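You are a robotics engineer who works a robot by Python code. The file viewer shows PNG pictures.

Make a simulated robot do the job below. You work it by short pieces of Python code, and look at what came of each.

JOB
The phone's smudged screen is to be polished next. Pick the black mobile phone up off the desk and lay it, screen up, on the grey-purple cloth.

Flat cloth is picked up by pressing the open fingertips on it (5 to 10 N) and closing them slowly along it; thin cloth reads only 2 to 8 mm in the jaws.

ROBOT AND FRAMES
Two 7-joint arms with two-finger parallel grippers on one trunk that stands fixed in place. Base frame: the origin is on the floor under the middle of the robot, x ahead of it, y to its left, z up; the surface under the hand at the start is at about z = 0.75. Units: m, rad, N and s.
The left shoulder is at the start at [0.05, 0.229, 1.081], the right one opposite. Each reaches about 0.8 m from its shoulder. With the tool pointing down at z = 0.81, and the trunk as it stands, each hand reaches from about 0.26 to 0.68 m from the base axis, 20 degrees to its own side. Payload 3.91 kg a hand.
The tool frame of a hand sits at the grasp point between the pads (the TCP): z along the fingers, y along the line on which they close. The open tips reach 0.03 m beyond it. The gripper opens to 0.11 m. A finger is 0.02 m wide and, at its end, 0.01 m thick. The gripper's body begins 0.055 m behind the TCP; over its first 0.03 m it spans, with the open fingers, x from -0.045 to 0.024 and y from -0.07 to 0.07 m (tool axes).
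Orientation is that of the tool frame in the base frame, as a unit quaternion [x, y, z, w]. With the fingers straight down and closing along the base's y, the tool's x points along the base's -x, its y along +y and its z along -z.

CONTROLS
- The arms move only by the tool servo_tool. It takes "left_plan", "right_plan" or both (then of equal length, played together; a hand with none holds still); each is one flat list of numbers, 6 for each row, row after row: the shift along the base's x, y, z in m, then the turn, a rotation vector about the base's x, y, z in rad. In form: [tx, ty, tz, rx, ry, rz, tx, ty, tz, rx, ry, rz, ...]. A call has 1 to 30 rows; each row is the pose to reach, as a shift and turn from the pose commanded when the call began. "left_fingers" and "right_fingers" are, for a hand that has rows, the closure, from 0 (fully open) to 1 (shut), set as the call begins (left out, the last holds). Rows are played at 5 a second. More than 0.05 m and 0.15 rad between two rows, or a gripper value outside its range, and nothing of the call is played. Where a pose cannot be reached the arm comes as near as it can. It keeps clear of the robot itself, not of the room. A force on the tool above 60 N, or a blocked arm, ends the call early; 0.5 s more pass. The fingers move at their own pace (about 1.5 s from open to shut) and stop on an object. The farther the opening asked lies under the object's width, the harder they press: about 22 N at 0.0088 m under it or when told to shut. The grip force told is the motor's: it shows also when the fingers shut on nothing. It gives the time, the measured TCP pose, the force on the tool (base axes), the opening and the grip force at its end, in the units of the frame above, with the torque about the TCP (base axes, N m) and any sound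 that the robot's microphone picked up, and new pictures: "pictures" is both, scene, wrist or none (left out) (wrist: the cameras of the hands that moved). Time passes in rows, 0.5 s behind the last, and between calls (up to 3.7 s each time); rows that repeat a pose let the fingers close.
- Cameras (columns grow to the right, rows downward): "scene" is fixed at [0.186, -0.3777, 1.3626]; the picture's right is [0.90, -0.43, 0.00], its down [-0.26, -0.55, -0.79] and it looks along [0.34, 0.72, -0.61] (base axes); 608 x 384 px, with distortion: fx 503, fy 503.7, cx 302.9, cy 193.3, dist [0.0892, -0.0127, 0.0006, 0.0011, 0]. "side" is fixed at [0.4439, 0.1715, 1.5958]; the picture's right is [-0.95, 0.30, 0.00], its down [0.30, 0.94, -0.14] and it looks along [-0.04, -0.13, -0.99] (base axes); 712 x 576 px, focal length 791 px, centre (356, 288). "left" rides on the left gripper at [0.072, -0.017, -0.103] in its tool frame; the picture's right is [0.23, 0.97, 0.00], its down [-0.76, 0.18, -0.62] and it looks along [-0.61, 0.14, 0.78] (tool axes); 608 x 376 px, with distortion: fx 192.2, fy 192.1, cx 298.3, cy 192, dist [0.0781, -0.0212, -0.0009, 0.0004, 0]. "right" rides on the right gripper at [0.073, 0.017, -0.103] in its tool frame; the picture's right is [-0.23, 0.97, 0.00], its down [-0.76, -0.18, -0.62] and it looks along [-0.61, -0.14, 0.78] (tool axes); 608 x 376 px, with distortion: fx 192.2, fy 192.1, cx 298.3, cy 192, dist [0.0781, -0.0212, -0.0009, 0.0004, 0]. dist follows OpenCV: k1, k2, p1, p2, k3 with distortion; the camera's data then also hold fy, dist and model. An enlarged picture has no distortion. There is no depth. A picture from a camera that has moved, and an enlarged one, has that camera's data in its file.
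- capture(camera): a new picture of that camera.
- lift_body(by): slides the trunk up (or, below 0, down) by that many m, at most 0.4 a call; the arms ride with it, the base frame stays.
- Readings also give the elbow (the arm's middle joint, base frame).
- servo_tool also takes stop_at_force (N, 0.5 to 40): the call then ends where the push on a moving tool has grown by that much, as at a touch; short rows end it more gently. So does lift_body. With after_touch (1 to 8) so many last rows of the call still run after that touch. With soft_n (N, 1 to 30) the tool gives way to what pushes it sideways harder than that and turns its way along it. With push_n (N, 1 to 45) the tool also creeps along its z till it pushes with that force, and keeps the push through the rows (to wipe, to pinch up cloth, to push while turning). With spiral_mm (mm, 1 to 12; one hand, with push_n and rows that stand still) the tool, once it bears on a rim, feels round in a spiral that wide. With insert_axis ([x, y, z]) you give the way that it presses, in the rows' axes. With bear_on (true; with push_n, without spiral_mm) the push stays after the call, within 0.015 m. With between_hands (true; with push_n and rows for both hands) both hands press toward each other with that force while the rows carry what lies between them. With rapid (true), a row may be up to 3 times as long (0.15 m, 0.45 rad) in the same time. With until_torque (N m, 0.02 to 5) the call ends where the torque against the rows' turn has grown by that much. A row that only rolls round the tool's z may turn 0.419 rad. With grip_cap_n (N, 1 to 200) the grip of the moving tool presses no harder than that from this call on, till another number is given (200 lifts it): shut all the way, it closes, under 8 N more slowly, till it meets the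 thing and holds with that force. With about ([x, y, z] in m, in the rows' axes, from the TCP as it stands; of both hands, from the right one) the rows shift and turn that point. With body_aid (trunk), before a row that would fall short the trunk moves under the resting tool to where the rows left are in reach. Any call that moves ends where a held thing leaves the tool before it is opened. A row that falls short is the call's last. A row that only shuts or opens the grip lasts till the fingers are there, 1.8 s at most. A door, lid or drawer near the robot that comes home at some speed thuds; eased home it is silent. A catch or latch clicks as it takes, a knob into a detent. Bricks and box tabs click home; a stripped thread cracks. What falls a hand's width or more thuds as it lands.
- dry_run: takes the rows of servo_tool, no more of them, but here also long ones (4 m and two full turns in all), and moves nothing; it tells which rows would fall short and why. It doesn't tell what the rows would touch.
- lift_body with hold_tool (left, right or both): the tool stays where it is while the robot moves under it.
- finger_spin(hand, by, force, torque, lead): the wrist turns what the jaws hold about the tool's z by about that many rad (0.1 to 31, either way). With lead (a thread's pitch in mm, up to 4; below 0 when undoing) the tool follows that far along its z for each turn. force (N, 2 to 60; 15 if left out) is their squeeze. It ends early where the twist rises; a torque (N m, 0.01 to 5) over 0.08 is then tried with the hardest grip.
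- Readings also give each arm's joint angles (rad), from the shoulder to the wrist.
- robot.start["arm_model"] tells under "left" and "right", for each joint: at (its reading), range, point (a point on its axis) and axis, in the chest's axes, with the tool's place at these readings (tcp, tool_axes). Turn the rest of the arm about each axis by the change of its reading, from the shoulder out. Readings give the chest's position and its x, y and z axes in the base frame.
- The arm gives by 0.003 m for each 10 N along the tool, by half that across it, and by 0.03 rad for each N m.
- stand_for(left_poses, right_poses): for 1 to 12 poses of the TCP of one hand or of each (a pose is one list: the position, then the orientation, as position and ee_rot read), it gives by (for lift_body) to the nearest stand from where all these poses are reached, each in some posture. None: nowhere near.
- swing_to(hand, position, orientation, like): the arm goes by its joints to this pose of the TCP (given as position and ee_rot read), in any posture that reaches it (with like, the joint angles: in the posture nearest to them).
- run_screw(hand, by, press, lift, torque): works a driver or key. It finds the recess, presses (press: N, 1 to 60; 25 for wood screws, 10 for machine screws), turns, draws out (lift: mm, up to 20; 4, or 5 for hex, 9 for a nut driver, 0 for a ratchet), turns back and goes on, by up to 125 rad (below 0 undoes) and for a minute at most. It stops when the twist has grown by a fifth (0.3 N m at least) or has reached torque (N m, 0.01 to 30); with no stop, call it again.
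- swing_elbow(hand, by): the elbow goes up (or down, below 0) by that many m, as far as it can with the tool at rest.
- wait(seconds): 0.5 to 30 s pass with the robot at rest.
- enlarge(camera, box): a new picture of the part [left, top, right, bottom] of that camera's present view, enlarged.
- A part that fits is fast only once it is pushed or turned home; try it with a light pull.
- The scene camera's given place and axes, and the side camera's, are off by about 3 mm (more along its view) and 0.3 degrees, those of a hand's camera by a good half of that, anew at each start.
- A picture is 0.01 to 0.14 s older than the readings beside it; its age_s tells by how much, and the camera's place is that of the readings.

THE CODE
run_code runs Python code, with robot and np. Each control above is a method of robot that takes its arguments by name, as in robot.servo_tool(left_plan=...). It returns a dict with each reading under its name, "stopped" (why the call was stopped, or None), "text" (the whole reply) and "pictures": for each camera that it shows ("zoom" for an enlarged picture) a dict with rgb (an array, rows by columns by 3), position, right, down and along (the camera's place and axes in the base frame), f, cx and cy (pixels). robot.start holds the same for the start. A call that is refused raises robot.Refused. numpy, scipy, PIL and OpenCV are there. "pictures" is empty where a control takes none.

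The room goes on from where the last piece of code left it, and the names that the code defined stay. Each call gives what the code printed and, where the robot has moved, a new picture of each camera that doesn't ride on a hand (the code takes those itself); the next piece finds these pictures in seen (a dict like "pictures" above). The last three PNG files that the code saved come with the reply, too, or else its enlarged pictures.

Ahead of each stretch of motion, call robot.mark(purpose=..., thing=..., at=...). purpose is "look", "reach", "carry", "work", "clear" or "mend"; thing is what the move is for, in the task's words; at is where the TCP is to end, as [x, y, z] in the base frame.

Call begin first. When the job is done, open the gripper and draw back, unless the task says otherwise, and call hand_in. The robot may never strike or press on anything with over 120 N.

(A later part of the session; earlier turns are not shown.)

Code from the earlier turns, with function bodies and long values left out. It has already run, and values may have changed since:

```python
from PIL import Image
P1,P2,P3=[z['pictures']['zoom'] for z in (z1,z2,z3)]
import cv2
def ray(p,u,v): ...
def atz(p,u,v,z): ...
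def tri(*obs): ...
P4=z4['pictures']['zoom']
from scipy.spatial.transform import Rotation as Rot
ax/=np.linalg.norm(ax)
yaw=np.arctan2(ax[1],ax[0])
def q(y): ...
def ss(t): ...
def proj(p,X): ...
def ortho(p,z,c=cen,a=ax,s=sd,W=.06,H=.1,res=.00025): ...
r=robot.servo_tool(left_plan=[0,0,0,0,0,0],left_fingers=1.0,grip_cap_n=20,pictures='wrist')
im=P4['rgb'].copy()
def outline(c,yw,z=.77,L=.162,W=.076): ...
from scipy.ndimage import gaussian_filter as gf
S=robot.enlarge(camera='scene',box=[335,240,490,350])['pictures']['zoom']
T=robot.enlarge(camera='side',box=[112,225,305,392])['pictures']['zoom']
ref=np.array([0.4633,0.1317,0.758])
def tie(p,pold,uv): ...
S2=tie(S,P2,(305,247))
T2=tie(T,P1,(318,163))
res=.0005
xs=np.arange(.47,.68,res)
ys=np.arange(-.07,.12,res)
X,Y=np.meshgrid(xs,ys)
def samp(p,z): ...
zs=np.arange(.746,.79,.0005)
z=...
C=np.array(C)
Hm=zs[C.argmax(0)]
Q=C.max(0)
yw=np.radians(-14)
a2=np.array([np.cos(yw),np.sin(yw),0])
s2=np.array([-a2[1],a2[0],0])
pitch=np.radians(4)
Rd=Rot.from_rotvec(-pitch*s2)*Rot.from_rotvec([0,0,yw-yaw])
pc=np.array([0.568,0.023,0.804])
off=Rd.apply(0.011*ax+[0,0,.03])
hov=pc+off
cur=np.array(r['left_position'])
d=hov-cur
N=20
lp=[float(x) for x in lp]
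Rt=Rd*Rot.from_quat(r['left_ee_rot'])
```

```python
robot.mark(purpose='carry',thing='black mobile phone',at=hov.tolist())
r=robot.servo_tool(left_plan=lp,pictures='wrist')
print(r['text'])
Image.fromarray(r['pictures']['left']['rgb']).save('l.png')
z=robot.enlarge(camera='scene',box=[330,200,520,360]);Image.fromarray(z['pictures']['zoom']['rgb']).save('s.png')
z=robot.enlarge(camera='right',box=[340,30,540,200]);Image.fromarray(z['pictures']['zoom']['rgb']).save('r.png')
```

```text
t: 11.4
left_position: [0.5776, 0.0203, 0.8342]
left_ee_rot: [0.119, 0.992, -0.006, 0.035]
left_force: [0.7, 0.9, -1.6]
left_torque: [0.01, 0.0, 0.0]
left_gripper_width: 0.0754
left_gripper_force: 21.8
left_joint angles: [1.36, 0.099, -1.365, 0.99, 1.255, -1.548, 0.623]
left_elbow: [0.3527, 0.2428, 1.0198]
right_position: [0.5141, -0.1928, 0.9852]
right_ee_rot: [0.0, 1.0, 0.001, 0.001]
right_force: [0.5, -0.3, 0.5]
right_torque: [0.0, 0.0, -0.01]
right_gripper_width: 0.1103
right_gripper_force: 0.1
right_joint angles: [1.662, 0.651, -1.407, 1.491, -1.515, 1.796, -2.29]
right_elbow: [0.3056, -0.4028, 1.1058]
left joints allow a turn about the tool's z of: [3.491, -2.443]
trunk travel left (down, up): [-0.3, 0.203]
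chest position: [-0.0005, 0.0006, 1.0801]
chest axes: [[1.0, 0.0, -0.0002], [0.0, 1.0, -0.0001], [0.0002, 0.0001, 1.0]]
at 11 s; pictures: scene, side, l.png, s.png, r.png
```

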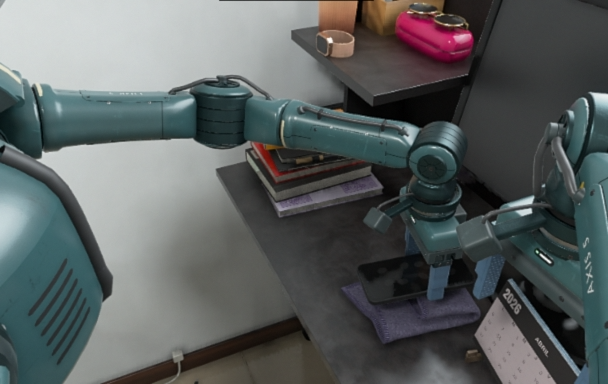

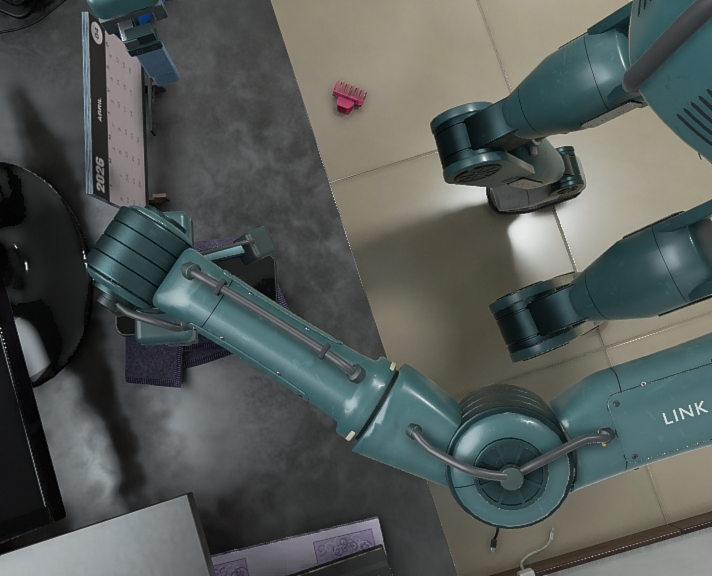

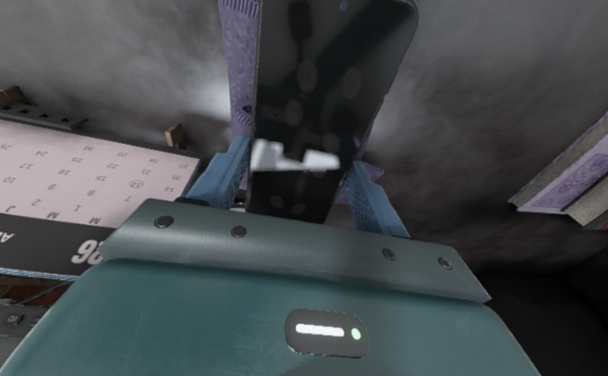

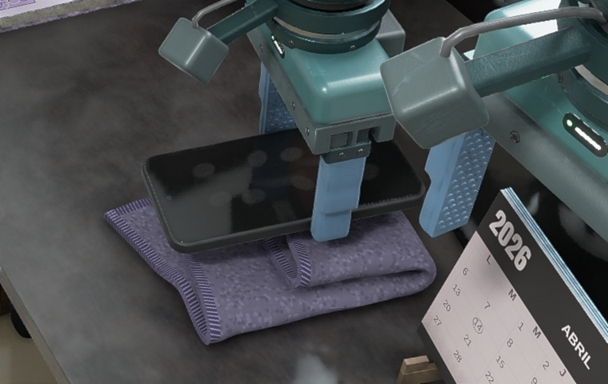

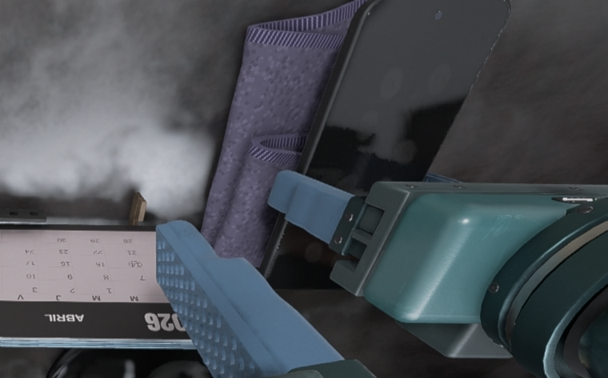

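```python
cur=np.array(r['left_position']);dz=.791-cur[2]
lp=[]
for f in (.115,.23,.345,.46,.56,.65,.73,.8,.86,.91,.96,1): lp+=[-.001*min(1,2*f),0.001*min(1,2*f),dz*f,0,0,0]
robot.mark(purpose='carry',thing='black mobile phone',at=[cur[0]-.001,cur[1]+.001,.791])
r=robot.servo_tool(left_plan=[float(x) for x in lp],stop_at_force=3,pictures='wrist')
print(r['text'])
Image.fromarray(r['pictures']['left']['rgb']).save('l.png')
z=robot.enlarge(camera='scene',box=[335,240,490,350]);Image.fromarray(z['pictures']['zoom']['rgb']).save('s.png')
z=robot.enlarge(camera='right',box=[340,30,540,200]);Image.fromarray(z['pictures']['zoom']['rgb']).save('r.png')
```

```text
t: 14.4
left_position: [0.5752, 0.0226, 0.7962]
left_ee_rot: [0.119, 0.992, -0.006, 0.035]
left_force: [0.1, 0.0, 0.6]
left_torque: [-0.05, -0.06, 0.0]
left_gripper_width: 0.0754
left_gripper_force: 21.9
left_joint angles: [1.295, 0.091, -1.381, 0.956, 1.215, -1.484, 0.607]
left_elbow: [0.3508, 0.2357, 0.9992]
right_position: [0.5139, -0.1929, 0.9852]
right_ee_rot: [0.0, 1.0, 0.001, 0.001]
right_force: [0.3, 0.4, 0.6]
right_torque: [0.0, 0.02, 0.01]
right_gripper_width: 0.1103
right_gripper_force: 0.0
right_joint angles: [1.662, 0.651, -1.407, 1.491, -1.515, 1.796, -2.29]
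right_elbow: [0.3056, -0.4028, 1.1058]
left joints allow a turn about the tool's z of: [3.491, -2.443]
trunk travel left (down, up): [-0.3, 0.203]
chest position: [-0.0007, 0.0005, 1.0801]
chest axes: [[1.0, 0.0, 0.0001], [0.0, 1.0, 0.0], [-0.0001, 0.0, 1.0]]
stopped in row 12 (left hand): the force on the tool changed by as much as was asked; the commanded pose now lies on the row's line, as far along as the tool got
at 14 s; pictures: scene, side, l.png, s.png, r.png
```

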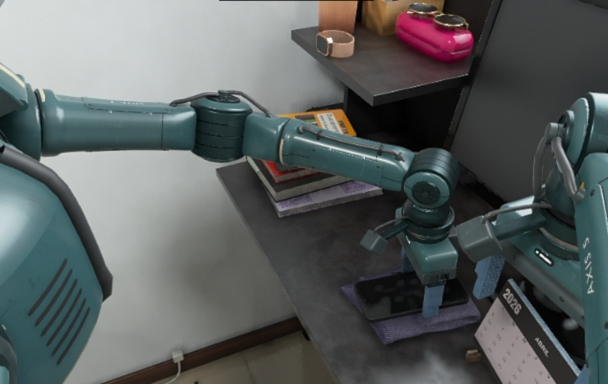

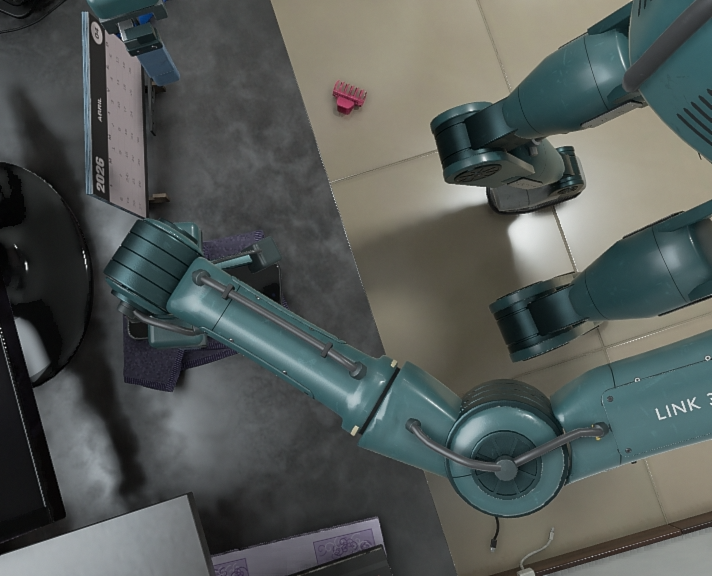

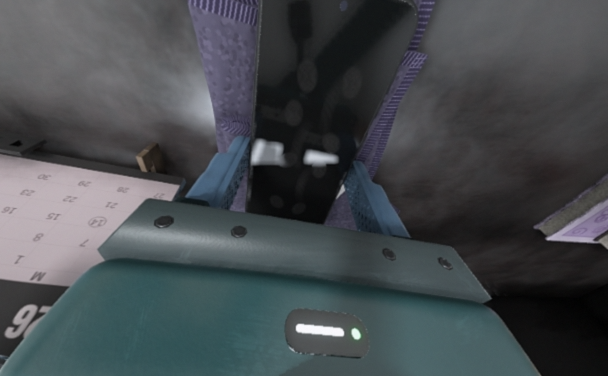

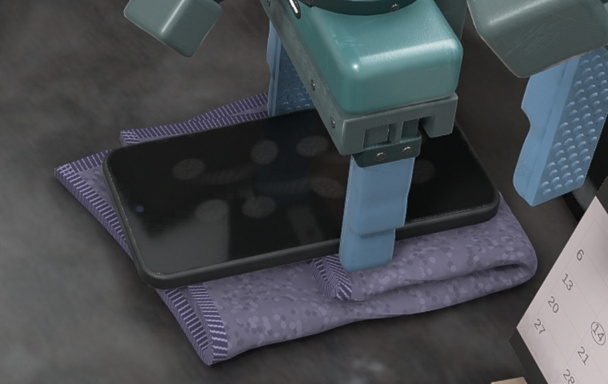

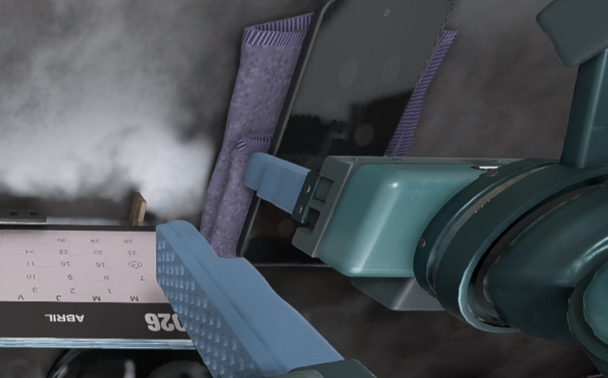

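```python
cur=np.array(r['left_position']);d=np.array([-.08,.10,.14])
robot.mark(purpose='clear',thing='black mobile phone',at=(cur+d).tolist())
r=robot.servo_tool(left_plan=[0,0,0,0,0,0],left_fingers=0.19)
print(r['left_gripper_width'],r['left_gripper_force'],r['left_force'],r['stopped'])
if r['left_gripper_width']>.084:
    N=12;lp=[]
    for i in range(1,N+1):
        t=i/N;h=ss((t-.35)/.65)
        lp+=[d[0]*h,d[1]*h,d[2]*ss(t),0,0,0]
    r=robot.servo_tool(left_plan=[float(x) for x in lp],pictures='wrist')
    print(r['text'])
SF=robot.enlarge(camera='scene',box=[335,240,490,350])['pictures']['zoom'];Image.fromarray(SF['rgb']).save('s.png')
TF=robot.enlarge(camera='side',box=[100,210,320,400])['pictures']['zoom'];Image.fromarray(TF['rgb']).save('t.png')
```

```text
0.0895 0.1 [-0.6, 2.2, 1.0] None
t: 17.8
left_position: [0.4944, 0.1227, 0.9359]
left_ee_rot: [0.119, 0.992, -0.006, 0.035]
left_force: [-0.3, 0.1, 0.4]
left_torque: [-0.02, 0.01, 0.02]
left_gripper_width: 0.0896
left_gripper_force: 0.0
left_joint angles: [1.419, 0.531, -1.222, 1.637, 1.401, -1.796, 0.815]
left_elbow: [0.3246, 0.3707, 1.0465]
right_position: [0.514, -0.1928, 0.9852]
right_ee_rot: [0.0, 1.0, 0.001, 0.001]
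right_force: [-0.3, -0.3, -0.7]
right_torque: [-0.01, 0.01, 0.02]
right_gripper_width: 0.1103
right_gripper_force: 0.0
right_joint angles: [1.662, 0.651, -1.407, 1.491, -1.515, 1.796, -2.29]
right_elbow: [0.3056, -0.4028, 1.1058]
left joints allow a turn about the tool's z of: [3.665, -2.269]
trunk travel left (down, up): [-0.3, 0.203]
chest position: [-0.0006, 0.0005, 1.0802]
chest axes: [[1.0, 0.0, 0.0], [0.0, 1.0, -0.0001], [0.0, 0.0001, 1.0]]
at 18 s; pictures: scene, side, s.png, t.png
```

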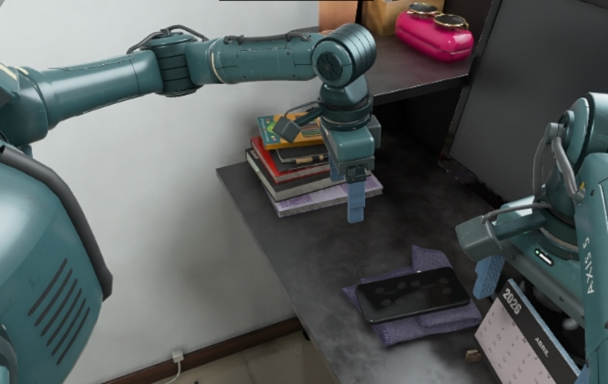

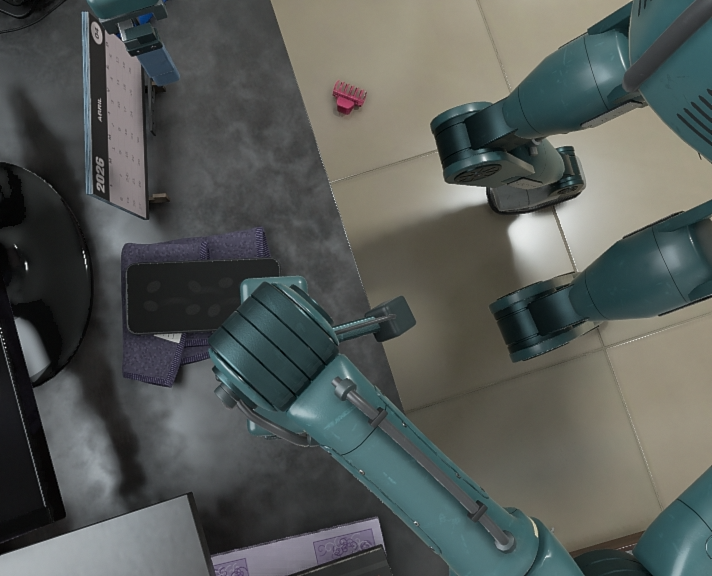

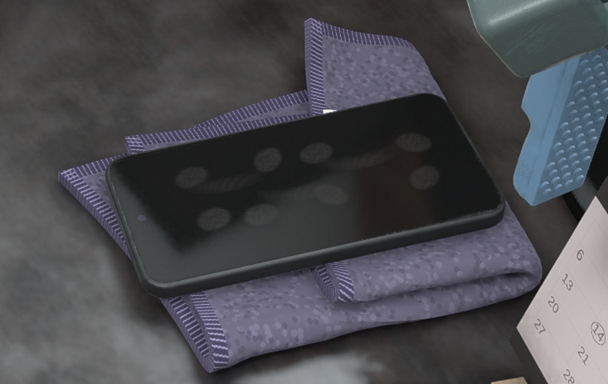

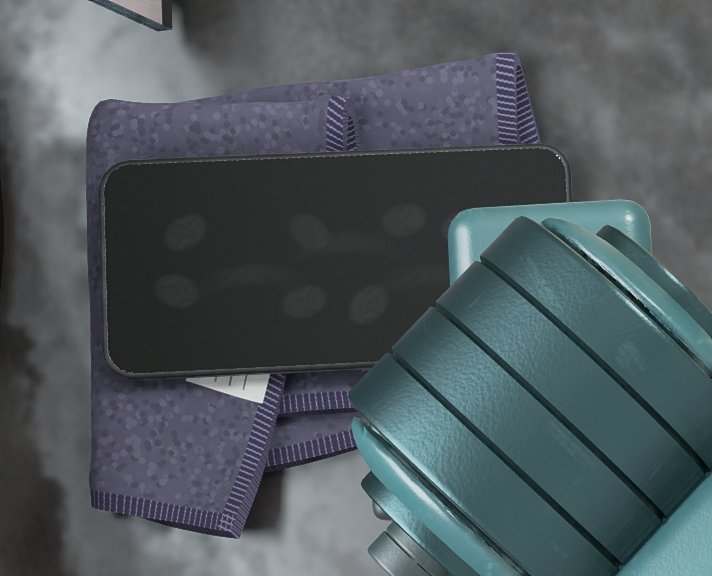

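```python
pts=np.array([tri((TF,*a),(SF,*b))[0] for a,b in [((185,232),(425,177)),((177,291),(413,142)),((404,220),(260,214)),((368,303),(268,159)),((304,301),(316,153)),((309,231),(330,194))]])
print(pts);n=np.linalg.svd(pts-pts.mean(0))[2][2];print('tilt deg',np.degrees(np.arccos(abs(n[2]))))
SG=robot.enlarge(camera='scene',box=[335,240,490,350])['pictures']['zoom']
print(cv2.phaseCorrelate(*[cv2.cvtColor(p['rgb'][80:310,90:510],cv2.COLOR_RGB2GRAY).astype(np.float32) for p in (SF,SG)]))
Image.fromarray(np.vstack([SG['rgb'],robot.capture(camera='left')['pictures']['left']['rgb']])).save('f.png')
```

```text
[[ 6.099e-01 -7.000e-04  7.739e-01]
 [ 6.181e-01  1.820e-02  7.738e-01]
 [ 5.371e-01  1.710e-02  7.673e-01]
 [ 5.572e-01  4.130e-02  7.684e-01]
 [ 5.779e-01  3.420e-02  7.697e-01]
 [ 5.692e-01  1.140e-02  7.703e-01]]
tilt deg 5.001117335871527
((-0.0006948297262567849, -0.006688081457866701), 0.9828031841527533)
at 18 s; pictures: f.png
```

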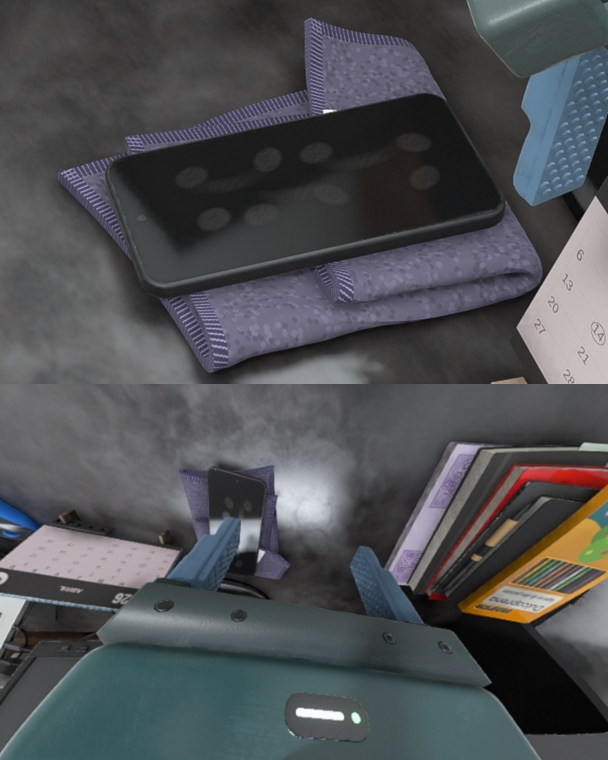

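Request:
hand_in()

```text
Handed in.
```

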